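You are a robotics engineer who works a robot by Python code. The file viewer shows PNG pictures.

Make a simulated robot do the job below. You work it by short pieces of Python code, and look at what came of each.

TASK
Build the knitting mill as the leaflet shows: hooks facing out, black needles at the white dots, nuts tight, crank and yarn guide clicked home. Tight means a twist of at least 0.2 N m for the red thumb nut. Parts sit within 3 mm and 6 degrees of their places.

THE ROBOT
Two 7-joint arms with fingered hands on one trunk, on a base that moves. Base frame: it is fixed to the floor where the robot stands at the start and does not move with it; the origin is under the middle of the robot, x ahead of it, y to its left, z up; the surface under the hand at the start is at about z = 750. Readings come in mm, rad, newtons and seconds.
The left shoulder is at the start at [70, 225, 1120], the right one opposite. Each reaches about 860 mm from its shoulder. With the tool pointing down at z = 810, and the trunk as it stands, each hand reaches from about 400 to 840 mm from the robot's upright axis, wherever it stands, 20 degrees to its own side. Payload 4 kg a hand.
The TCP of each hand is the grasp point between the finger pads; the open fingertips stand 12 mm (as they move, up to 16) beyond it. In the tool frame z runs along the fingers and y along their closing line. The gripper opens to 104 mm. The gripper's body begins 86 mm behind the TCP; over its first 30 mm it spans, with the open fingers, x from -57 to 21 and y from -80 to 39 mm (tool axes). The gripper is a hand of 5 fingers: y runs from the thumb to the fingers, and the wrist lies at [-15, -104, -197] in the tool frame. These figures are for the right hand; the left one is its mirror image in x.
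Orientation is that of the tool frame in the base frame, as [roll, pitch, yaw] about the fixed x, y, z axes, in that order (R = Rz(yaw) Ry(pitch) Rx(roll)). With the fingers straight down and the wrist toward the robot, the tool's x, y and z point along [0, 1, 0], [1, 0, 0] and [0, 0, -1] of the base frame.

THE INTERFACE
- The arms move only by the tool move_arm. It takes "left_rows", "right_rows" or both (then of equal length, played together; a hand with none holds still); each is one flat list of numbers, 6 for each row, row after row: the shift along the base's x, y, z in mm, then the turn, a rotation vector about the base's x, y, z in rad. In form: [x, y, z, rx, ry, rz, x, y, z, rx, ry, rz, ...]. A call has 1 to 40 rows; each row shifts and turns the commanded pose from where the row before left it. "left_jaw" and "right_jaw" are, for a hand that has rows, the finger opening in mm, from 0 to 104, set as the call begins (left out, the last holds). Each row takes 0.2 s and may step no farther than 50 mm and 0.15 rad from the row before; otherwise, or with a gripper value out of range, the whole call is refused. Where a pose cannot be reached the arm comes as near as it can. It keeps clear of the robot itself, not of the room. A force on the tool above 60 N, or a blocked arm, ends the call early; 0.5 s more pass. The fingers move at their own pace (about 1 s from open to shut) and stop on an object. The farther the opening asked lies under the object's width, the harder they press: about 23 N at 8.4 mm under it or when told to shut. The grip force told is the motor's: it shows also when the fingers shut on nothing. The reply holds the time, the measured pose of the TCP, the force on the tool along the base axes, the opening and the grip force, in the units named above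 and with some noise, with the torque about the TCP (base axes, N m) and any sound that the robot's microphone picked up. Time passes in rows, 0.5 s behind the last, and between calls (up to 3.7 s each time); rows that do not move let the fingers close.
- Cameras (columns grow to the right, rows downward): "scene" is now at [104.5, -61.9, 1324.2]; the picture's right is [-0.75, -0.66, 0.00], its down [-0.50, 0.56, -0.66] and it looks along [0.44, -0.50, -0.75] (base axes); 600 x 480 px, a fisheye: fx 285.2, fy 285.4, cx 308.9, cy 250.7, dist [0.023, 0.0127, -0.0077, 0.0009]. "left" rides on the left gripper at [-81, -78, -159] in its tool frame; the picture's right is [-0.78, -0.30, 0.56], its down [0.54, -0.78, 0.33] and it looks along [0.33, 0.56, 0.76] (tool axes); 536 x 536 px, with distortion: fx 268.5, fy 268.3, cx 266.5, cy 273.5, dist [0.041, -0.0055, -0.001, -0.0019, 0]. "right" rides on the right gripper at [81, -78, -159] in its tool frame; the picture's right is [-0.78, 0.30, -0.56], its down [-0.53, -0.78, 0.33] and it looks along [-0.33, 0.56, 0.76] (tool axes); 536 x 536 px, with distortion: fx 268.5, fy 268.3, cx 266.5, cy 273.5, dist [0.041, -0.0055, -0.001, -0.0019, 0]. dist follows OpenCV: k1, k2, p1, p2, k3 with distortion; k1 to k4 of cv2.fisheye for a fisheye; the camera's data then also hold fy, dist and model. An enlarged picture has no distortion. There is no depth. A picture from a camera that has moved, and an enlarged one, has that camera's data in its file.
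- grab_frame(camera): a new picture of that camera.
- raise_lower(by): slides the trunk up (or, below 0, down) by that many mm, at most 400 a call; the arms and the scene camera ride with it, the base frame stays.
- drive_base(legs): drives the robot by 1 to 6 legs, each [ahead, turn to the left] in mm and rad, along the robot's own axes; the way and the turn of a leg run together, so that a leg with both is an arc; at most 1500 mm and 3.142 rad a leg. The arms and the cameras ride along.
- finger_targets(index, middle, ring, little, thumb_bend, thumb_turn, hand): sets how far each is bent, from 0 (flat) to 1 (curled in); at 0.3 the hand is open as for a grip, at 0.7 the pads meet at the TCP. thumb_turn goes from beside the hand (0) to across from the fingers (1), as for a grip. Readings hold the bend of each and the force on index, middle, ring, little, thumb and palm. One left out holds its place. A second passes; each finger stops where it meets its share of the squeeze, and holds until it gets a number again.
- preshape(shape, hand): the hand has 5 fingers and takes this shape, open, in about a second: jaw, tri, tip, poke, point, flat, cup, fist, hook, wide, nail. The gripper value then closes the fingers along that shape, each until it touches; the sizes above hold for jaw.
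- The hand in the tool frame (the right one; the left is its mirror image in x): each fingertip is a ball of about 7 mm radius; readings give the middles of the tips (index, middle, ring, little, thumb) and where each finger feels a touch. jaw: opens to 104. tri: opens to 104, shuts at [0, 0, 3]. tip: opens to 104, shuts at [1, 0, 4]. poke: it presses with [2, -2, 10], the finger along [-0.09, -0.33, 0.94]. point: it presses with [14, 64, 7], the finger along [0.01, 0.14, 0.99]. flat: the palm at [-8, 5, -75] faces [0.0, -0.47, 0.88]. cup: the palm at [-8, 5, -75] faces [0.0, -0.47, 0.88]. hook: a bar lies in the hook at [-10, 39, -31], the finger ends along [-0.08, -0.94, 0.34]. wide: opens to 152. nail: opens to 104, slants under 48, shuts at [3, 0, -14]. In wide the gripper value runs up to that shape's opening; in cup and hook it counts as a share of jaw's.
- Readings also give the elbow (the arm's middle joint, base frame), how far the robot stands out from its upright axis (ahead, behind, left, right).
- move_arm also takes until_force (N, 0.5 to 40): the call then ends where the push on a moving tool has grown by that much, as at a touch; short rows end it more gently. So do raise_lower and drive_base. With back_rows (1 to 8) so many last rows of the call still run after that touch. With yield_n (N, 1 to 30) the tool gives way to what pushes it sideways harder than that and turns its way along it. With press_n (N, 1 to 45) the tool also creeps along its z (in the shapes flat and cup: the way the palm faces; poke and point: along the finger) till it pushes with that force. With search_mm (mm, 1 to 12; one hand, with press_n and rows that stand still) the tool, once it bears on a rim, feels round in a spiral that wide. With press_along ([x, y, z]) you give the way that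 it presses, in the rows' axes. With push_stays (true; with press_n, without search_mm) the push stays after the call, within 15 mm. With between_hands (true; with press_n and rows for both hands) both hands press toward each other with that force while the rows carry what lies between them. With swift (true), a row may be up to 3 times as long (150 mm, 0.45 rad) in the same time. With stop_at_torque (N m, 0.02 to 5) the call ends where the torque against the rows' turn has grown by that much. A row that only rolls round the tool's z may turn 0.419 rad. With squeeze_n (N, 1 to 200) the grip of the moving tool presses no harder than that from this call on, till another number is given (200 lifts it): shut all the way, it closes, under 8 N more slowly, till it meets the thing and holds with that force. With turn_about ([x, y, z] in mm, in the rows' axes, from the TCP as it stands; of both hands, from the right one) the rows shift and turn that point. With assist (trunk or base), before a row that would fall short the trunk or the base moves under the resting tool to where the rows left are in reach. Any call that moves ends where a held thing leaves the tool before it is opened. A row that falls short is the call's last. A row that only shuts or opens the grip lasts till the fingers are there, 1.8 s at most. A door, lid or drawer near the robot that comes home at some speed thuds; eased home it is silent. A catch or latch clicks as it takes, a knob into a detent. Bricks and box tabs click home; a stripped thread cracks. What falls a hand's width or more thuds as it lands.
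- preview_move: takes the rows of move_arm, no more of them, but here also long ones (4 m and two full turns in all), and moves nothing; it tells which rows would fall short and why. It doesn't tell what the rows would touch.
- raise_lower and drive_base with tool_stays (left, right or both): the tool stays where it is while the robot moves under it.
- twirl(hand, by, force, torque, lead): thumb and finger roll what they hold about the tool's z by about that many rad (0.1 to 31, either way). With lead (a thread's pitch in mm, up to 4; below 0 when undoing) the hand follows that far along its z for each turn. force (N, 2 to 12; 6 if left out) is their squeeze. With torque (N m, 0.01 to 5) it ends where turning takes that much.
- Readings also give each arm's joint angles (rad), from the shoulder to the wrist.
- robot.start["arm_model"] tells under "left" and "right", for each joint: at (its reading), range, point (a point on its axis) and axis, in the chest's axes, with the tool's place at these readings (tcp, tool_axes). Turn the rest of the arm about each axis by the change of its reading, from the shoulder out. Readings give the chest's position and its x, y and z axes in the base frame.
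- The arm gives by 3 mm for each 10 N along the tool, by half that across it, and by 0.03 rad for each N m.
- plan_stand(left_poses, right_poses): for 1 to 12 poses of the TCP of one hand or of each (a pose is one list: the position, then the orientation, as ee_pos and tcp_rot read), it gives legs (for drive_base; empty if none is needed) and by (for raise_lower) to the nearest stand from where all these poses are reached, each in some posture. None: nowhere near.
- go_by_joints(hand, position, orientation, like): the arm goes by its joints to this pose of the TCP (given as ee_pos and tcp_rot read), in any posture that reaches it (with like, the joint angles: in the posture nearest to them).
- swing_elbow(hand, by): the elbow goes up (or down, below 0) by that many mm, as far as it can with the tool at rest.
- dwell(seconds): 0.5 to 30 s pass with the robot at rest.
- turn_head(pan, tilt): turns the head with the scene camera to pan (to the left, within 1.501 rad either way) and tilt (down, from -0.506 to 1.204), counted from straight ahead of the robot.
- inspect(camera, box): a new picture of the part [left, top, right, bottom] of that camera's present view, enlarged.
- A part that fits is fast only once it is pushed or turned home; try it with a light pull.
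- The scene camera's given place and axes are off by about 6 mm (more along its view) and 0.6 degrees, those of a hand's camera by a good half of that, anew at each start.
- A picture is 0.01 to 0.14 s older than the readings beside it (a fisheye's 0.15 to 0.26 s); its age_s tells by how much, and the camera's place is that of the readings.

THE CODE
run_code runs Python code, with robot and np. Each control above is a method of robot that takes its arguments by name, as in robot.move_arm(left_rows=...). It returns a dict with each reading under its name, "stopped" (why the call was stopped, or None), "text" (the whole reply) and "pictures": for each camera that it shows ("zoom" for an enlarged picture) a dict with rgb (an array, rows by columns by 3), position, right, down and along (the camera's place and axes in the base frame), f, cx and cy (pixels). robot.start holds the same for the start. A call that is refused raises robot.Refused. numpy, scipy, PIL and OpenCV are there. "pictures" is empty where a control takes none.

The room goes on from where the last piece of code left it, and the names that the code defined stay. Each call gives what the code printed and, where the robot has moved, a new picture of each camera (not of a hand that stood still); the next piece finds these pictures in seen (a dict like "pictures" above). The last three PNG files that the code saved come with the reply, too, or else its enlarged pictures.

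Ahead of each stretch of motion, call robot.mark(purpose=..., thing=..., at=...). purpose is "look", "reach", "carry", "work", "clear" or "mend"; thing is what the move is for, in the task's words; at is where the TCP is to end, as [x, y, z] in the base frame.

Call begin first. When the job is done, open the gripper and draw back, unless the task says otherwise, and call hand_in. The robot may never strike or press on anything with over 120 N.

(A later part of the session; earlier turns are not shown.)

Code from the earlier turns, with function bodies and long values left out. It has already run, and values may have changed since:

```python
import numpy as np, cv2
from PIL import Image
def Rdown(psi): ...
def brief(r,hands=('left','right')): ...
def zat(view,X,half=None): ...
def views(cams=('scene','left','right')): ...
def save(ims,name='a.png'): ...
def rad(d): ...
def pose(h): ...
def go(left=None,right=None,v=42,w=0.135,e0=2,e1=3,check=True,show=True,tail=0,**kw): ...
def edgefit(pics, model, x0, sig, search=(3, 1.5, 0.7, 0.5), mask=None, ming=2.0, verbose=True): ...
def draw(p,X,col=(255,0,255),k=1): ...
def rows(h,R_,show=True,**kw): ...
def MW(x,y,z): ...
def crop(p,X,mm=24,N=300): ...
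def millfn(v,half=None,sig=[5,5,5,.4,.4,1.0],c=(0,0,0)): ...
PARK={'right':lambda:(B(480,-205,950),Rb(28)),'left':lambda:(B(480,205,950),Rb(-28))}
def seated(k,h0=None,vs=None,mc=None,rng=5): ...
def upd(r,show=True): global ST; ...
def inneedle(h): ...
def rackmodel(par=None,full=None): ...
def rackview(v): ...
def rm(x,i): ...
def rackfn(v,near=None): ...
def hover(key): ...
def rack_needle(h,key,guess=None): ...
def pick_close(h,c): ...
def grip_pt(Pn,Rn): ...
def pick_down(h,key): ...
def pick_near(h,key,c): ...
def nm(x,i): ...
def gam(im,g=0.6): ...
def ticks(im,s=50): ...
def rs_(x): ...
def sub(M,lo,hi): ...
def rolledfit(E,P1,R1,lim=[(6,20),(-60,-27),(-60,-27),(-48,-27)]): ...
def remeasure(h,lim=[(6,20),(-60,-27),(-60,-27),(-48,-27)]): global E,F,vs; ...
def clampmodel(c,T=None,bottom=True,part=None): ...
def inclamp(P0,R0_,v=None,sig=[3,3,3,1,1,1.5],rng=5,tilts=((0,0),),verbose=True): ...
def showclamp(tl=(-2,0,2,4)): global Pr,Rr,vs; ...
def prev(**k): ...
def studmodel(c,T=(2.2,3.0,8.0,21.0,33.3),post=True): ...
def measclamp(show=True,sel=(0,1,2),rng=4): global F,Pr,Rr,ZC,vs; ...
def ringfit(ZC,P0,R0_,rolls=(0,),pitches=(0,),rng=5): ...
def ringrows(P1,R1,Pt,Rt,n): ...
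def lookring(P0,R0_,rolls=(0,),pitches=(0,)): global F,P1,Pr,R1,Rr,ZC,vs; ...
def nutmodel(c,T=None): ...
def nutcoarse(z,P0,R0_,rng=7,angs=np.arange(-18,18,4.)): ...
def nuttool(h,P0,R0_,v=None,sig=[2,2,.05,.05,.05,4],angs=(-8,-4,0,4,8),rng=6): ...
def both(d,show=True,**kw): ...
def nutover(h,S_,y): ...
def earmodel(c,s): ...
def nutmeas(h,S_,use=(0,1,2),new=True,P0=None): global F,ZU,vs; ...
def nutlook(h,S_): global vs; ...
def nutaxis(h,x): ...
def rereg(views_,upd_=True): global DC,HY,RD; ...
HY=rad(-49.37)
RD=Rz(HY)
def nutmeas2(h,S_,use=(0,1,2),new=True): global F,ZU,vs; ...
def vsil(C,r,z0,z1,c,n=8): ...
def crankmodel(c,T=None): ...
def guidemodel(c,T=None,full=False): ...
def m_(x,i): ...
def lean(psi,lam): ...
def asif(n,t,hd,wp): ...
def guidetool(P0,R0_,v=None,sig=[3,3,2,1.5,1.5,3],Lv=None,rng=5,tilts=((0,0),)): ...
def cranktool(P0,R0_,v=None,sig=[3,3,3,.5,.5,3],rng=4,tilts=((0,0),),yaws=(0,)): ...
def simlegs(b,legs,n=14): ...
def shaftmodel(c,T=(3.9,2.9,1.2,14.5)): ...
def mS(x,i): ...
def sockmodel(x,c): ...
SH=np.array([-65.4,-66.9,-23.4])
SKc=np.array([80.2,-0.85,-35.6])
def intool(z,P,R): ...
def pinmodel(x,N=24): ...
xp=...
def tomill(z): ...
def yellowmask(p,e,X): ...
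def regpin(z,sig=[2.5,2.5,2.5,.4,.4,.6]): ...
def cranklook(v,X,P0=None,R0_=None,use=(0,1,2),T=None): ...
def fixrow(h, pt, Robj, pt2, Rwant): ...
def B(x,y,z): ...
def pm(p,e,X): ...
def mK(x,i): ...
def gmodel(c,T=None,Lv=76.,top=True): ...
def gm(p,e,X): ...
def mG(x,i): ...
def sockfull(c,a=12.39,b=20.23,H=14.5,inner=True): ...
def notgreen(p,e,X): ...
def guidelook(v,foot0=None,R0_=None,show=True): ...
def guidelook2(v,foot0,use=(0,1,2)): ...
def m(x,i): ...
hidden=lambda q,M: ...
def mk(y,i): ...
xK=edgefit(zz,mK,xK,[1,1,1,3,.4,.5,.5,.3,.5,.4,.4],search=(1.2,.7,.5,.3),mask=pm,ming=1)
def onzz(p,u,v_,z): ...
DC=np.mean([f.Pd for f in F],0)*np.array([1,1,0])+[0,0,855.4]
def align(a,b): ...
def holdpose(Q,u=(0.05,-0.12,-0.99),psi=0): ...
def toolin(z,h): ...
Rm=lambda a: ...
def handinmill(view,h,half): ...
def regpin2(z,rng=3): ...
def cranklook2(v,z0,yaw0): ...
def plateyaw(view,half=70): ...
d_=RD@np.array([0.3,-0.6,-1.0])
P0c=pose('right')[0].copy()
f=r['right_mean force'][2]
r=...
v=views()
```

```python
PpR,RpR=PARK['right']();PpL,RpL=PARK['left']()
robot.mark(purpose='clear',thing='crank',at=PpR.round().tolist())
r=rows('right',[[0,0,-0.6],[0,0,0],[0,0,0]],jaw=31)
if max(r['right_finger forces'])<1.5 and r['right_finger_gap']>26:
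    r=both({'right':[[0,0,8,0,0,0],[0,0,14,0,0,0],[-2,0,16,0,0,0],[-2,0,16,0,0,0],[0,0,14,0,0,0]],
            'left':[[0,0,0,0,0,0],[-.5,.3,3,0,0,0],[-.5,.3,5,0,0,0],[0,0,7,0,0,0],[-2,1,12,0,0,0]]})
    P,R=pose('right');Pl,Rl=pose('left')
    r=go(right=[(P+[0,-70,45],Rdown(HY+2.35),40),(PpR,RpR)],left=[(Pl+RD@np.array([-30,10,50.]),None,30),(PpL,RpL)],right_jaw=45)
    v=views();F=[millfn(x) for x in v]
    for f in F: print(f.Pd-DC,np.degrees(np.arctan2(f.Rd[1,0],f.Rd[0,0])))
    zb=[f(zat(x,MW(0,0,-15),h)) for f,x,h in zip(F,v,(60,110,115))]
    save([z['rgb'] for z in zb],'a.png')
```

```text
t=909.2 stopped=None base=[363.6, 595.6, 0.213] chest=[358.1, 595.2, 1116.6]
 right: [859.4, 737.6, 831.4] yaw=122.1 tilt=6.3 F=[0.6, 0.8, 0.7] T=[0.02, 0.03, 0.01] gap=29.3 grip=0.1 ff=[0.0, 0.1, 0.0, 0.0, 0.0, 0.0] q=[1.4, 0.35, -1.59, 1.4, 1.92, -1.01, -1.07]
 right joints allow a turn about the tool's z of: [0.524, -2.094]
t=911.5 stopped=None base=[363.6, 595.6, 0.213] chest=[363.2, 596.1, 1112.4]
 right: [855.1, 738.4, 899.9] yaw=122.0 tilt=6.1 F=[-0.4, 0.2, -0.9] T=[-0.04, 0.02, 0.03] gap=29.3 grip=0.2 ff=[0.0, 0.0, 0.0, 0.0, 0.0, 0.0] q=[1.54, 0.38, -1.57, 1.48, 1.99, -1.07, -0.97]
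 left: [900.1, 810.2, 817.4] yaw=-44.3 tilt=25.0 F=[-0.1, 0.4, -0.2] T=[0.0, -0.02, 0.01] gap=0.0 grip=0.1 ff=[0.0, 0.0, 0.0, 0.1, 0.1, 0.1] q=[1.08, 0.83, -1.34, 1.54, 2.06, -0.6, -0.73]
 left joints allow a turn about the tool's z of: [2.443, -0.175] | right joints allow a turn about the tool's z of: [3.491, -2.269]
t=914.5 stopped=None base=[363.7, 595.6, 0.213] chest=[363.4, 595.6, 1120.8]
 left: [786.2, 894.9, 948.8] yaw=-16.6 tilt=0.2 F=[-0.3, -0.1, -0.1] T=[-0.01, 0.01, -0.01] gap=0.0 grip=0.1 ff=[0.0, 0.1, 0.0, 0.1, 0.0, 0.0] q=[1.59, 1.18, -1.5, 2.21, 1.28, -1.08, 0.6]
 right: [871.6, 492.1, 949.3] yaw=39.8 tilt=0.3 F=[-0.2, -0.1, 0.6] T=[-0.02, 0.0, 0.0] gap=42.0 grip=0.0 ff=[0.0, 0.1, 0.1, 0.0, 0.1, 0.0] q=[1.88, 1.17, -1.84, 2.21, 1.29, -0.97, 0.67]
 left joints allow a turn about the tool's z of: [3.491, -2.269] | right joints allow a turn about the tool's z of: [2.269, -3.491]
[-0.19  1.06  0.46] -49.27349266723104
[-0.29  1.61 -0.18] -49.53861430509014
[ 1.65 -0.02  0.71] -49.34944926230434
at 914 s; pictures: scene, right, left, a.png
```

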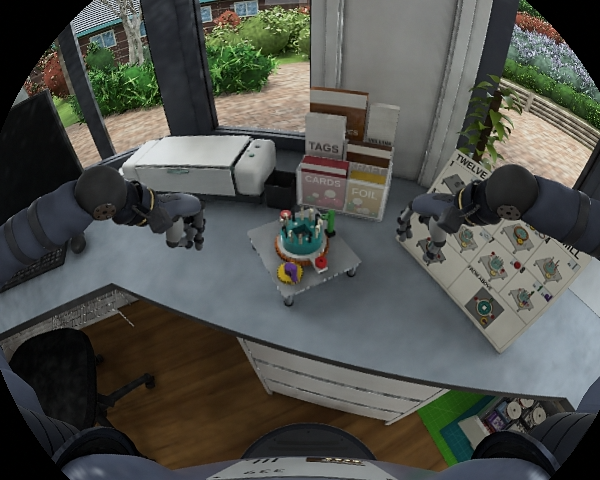

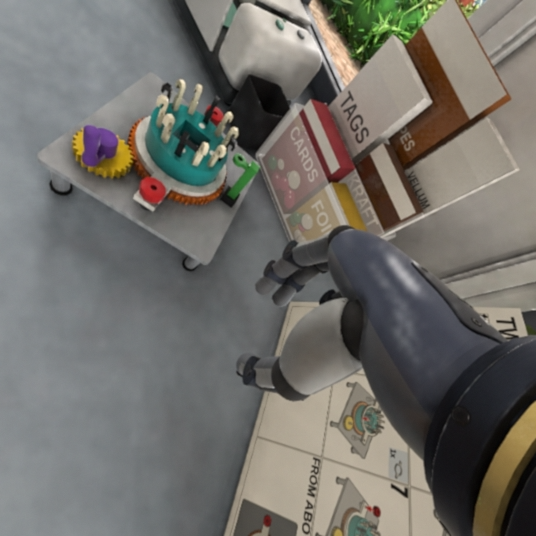

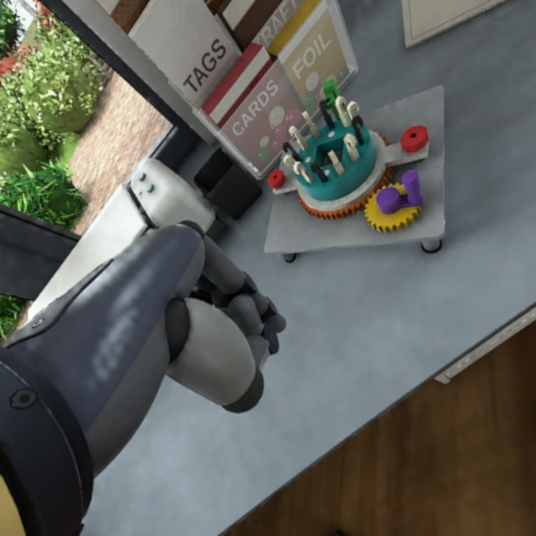

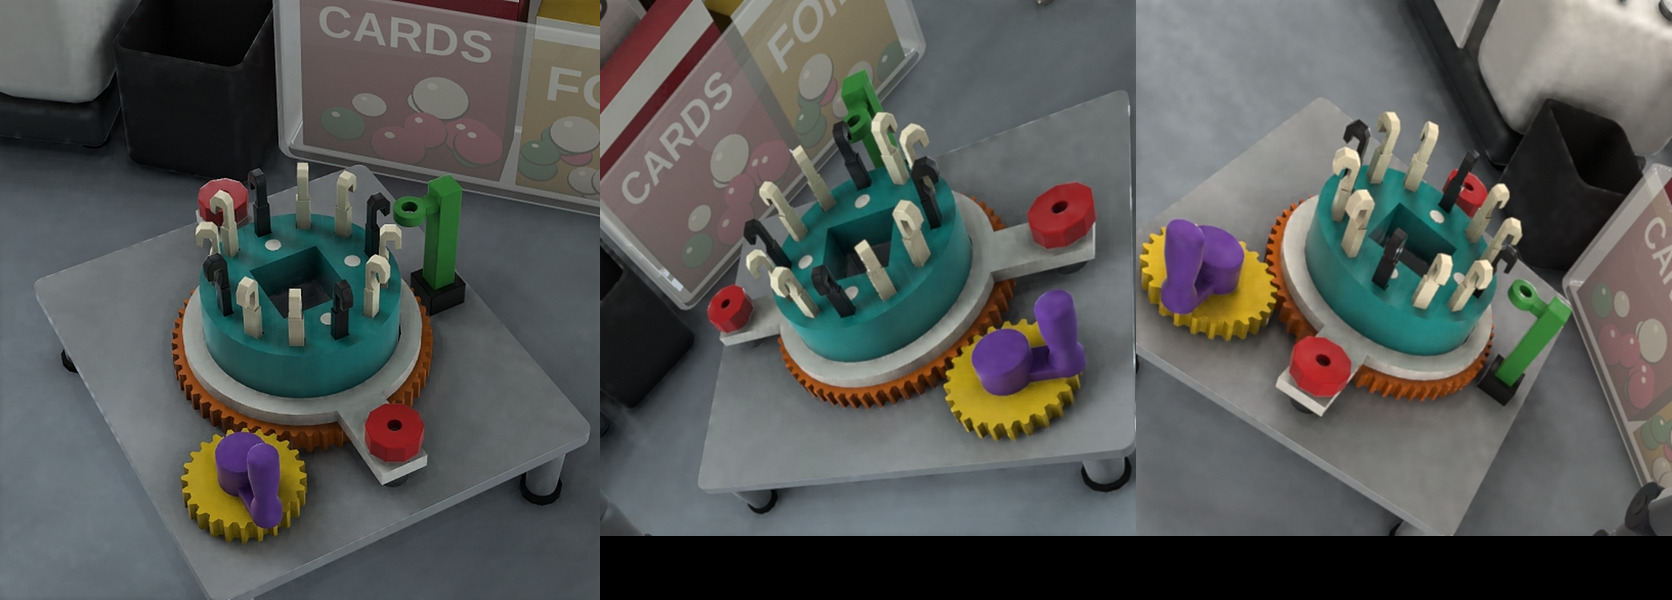

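```python
zz=[f(zat(x_,MW(SH[0],SH[1]-8,-18),45 if x_[0]!='s' else 40)) for f,x_ in zip(F,v)]
x0_=xK.copy();x0_[3]=-90.5
xK2=edgefit(zz,mK,x0_,[1,1,1,3,.2,.3,.3,.2,.3,.3,.3],search=(1.2,.7,.5,.3),mask=pm,ming=1)
x0_=xp.copy();x0_[3]=2.7
xp2=edgefit(zz,lambda x,i:pinmodel(x),x0_,[1,1,1,2,.1,.1,.1,.1],search=(1,.6,.4,.3),ming=1,mask=yellowmask)
Xm=MW(SKc[0],SKc[1],SKc[2]+28);Z=[F[0](zat(v[0],Xm,40)),F[1](zat(v[1],Xm+[0,0,20],45)),F[2](zat(v[2],Xm,48))];f0=SKc+[0,0,-12.5]
xg2=edgefit(Z,m,[*f0,0,0,0],[3,3,3,2,2,3],search=(1.5,1,.7,.4,.3),mask=gm,ming=1)
zn=[f(zat(x_,MW(0,0,10),h)) for f,x_,h in zip(F,v,(34,58,62))]
save([z['rgb'] for z in zn],'a.png')
save([draw(crop(q,xK2[:3]+[0,-10,0],36,536),mK(xK2,i)[0]) for i,q in enumerate(zz)],'b.png')
```

```text
fit [-65.55 -66.83 -18.87 -90.34  11.89  18.31  24.81   6.89  27.57   6.61   8.6 ] sd [0.02 0.02 0.03 0.06 0.01 0.08 0.03 0.01 0.06 0.04 0.1 ] n 250 inl 175
fit [-65.16 -66.59 -37.47   2.81  28.89  25.91   1.     2.22] sd [0.01 0.01 0.02 0.02 0.02 0.09 0.02 0.04] n 299 inl 261
fit [ 79.94  -1.56 -48.99  -1.15   0.45  -0.03] sd [0.05 0.1  0.04 0.09 0.05 0.1 ] n 221 inl 132
at 914 s; pictures: a.png, b.png
```

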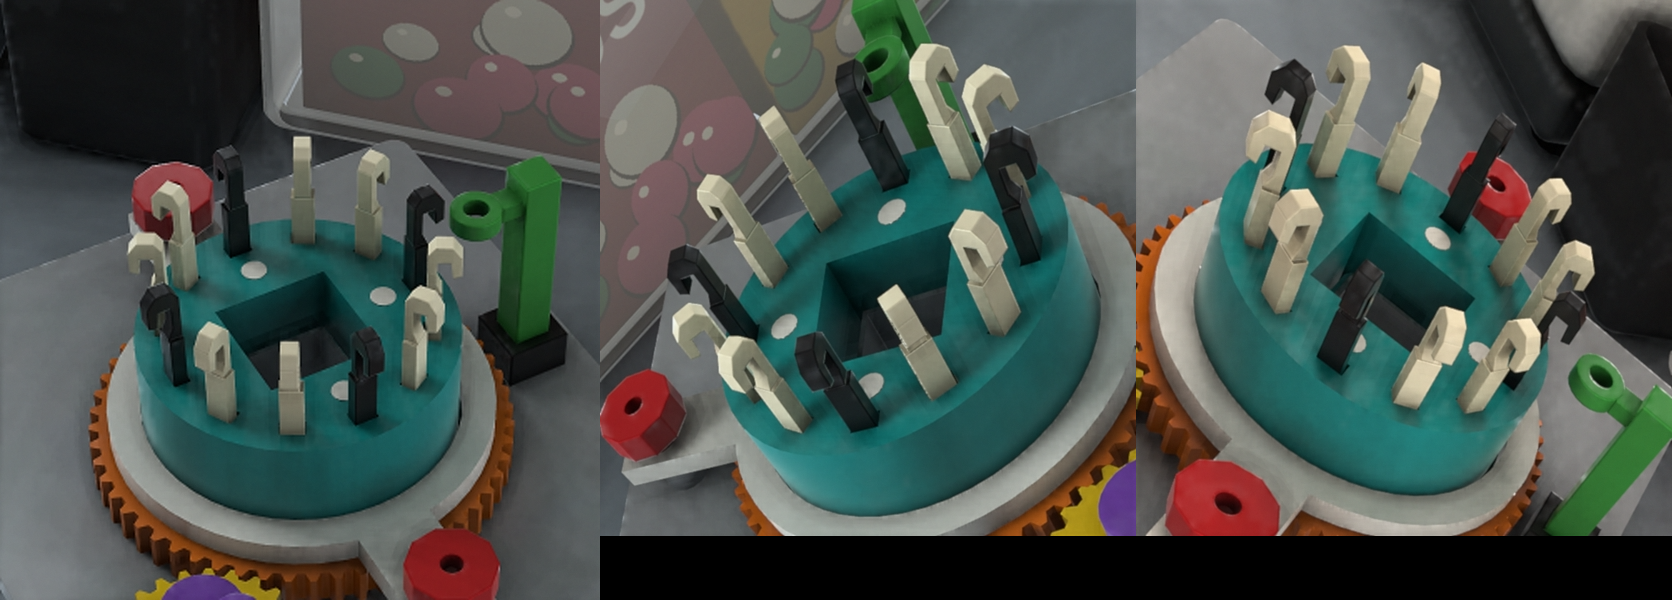

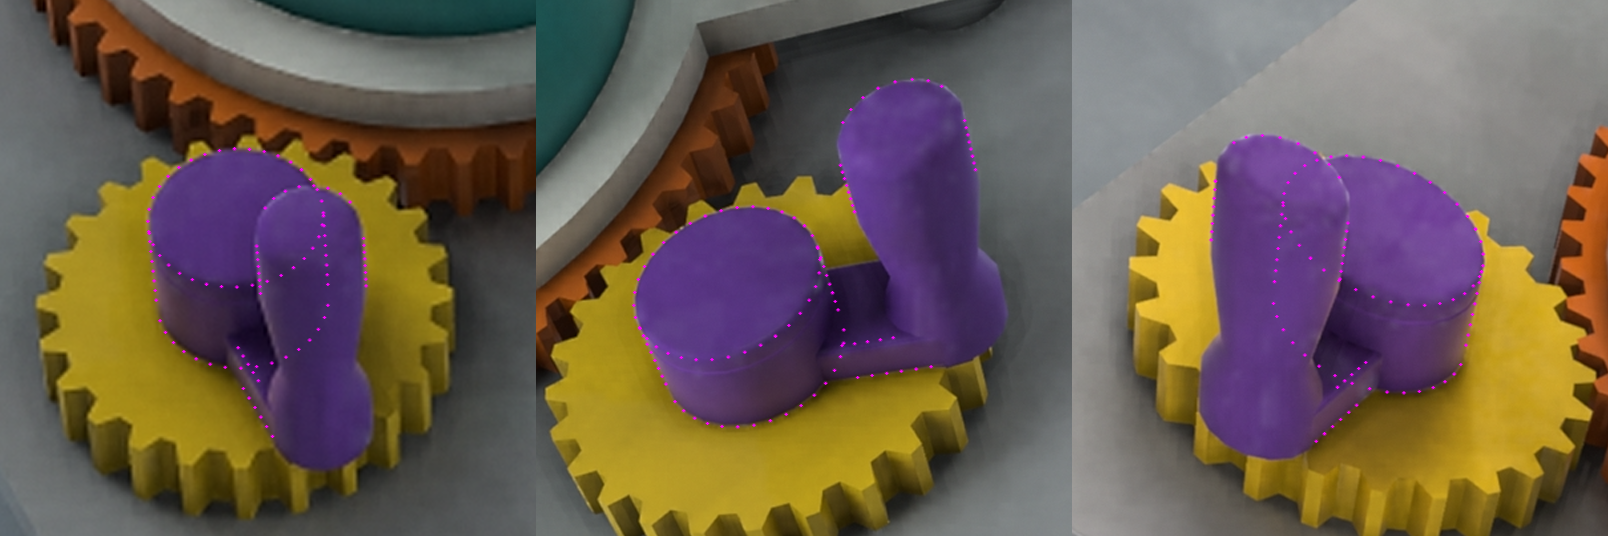

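```python
mc=dict(zip(v,F));ims=[seated(k,17.6,vs=v,mc=mc,rng=4) for k in range(12)]
Image.fromarray(np.vstack([np.hstack(ims[i:i+2]) for i in range(0,12,2)])).resize((1440,1440)).save('a.png')
robot.mark(purpose='clear',thing='knitting mill',at=pose('left')[0].round().tolist())
r=upd(robot.preshape(shape='jaw',hand='left'),False);brief(r,['left','right'])
```

```text
slot 0 shoulder [ 0.56  0.34 17.74] rot [ 0.13 -0.21  0.12] score 8.69
slot 1 shoulder [ 0.27 -0.12 17.55] rot [-0.05  0.55  2.63] score 7.54
slot 2 shoulder [ 0.95 -0.1  17.42] rot [ 0.11 -0.04 -2.3 ] score 8.07
slot 3 shoulder [ 0.9  -0.06 17.85] rot [-1.04 -0.09  0.1 ] score 8.62
slot 4 shoulder [ 0.84  0.08 17.79] rot [-0.08 -0.91  1.04] score 7.69
slot 5 shoulder [ 0.4   0.2  17.87] rot [ 1.13 -0.55  0.58] score 8.23
slot 6 shoulder [ 0.56  0.2  17.82] rot [-0.54 -0.14  0.56] score 8.26
slot 7 shoulder [ 0.54 -0.35 17.9 ] rot [-0.69  0.34  1.13] score 7.93
slot 8 shoulder [ 0.78  0.24 17.85] rot [-0.27  0.53 -1.04] score 8.2
slot 9 shoulder [ 0.77 -0.29 17.94] rot [0.25 0.36 1.28] score 8.12
slot 10 shoulder [ 0.35 -0.26 17.92] rot [-0.39 -0.59  4.23] score 8.05
slot 11 shoulder [ 0.21 -0.02 17.75] rot [ 1.11 -0.17  1.09] score 8.69
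t=915.4 stopped=None base=[363.6, 595.6, 0.213] chest=[363.3, 595.5, 1120.8]
 left: [786.3, 894.7, 948.8] yaw=-16.7 tilt=0.2 F=[0.6, -0.1, 0.3] T=[0.0, 0.02, 0.0] gap=96.7 grip=0.0 ff=[0.0, 0.1, 0.0, 0.0, 0.1, 0.0] q=[1.59, 1.18, -1.5, 2.2, 1.28, -1.08, 0.6]
 right: [871.5, 492.0, 949.2] yaw=39.9 tilt=0.2 F=[-0.2, -0.3, 0.0] T=[0.01, 0.02, 0.01] gap=42.0 grip=0.0 ff=[0.0, 0.0, 0.0, 0.0, 0.0, 0.1] q=[1.88, 1.17, -1.84, 2.21, 1.3, -0.97, 0.66]
at 915 s; pictures: scene, left, a.png
```

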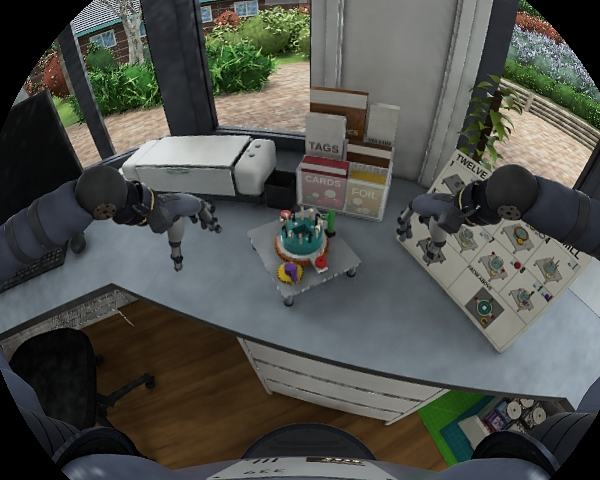

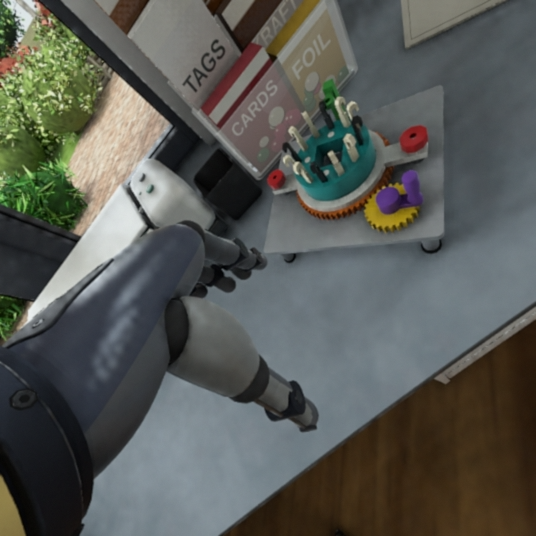

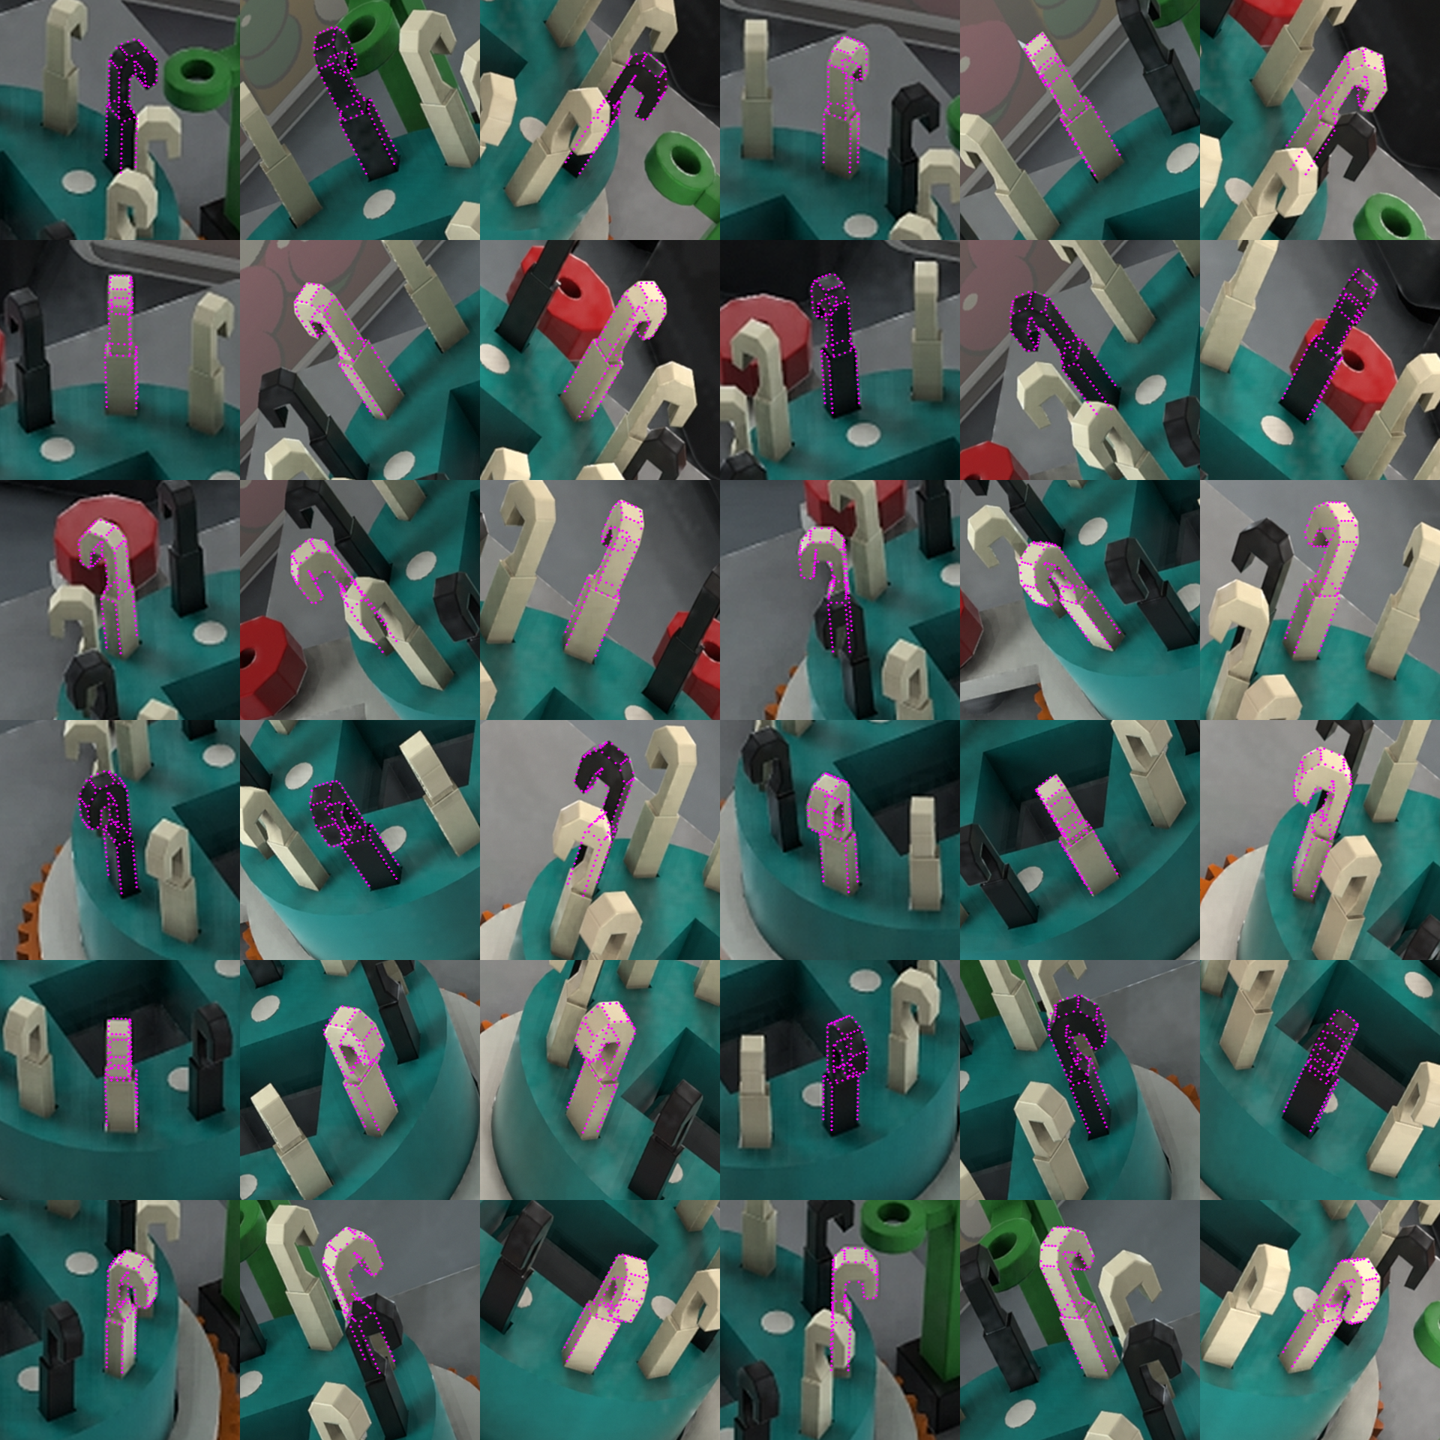

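Request:
hand_in()

```text
Handed in.
```

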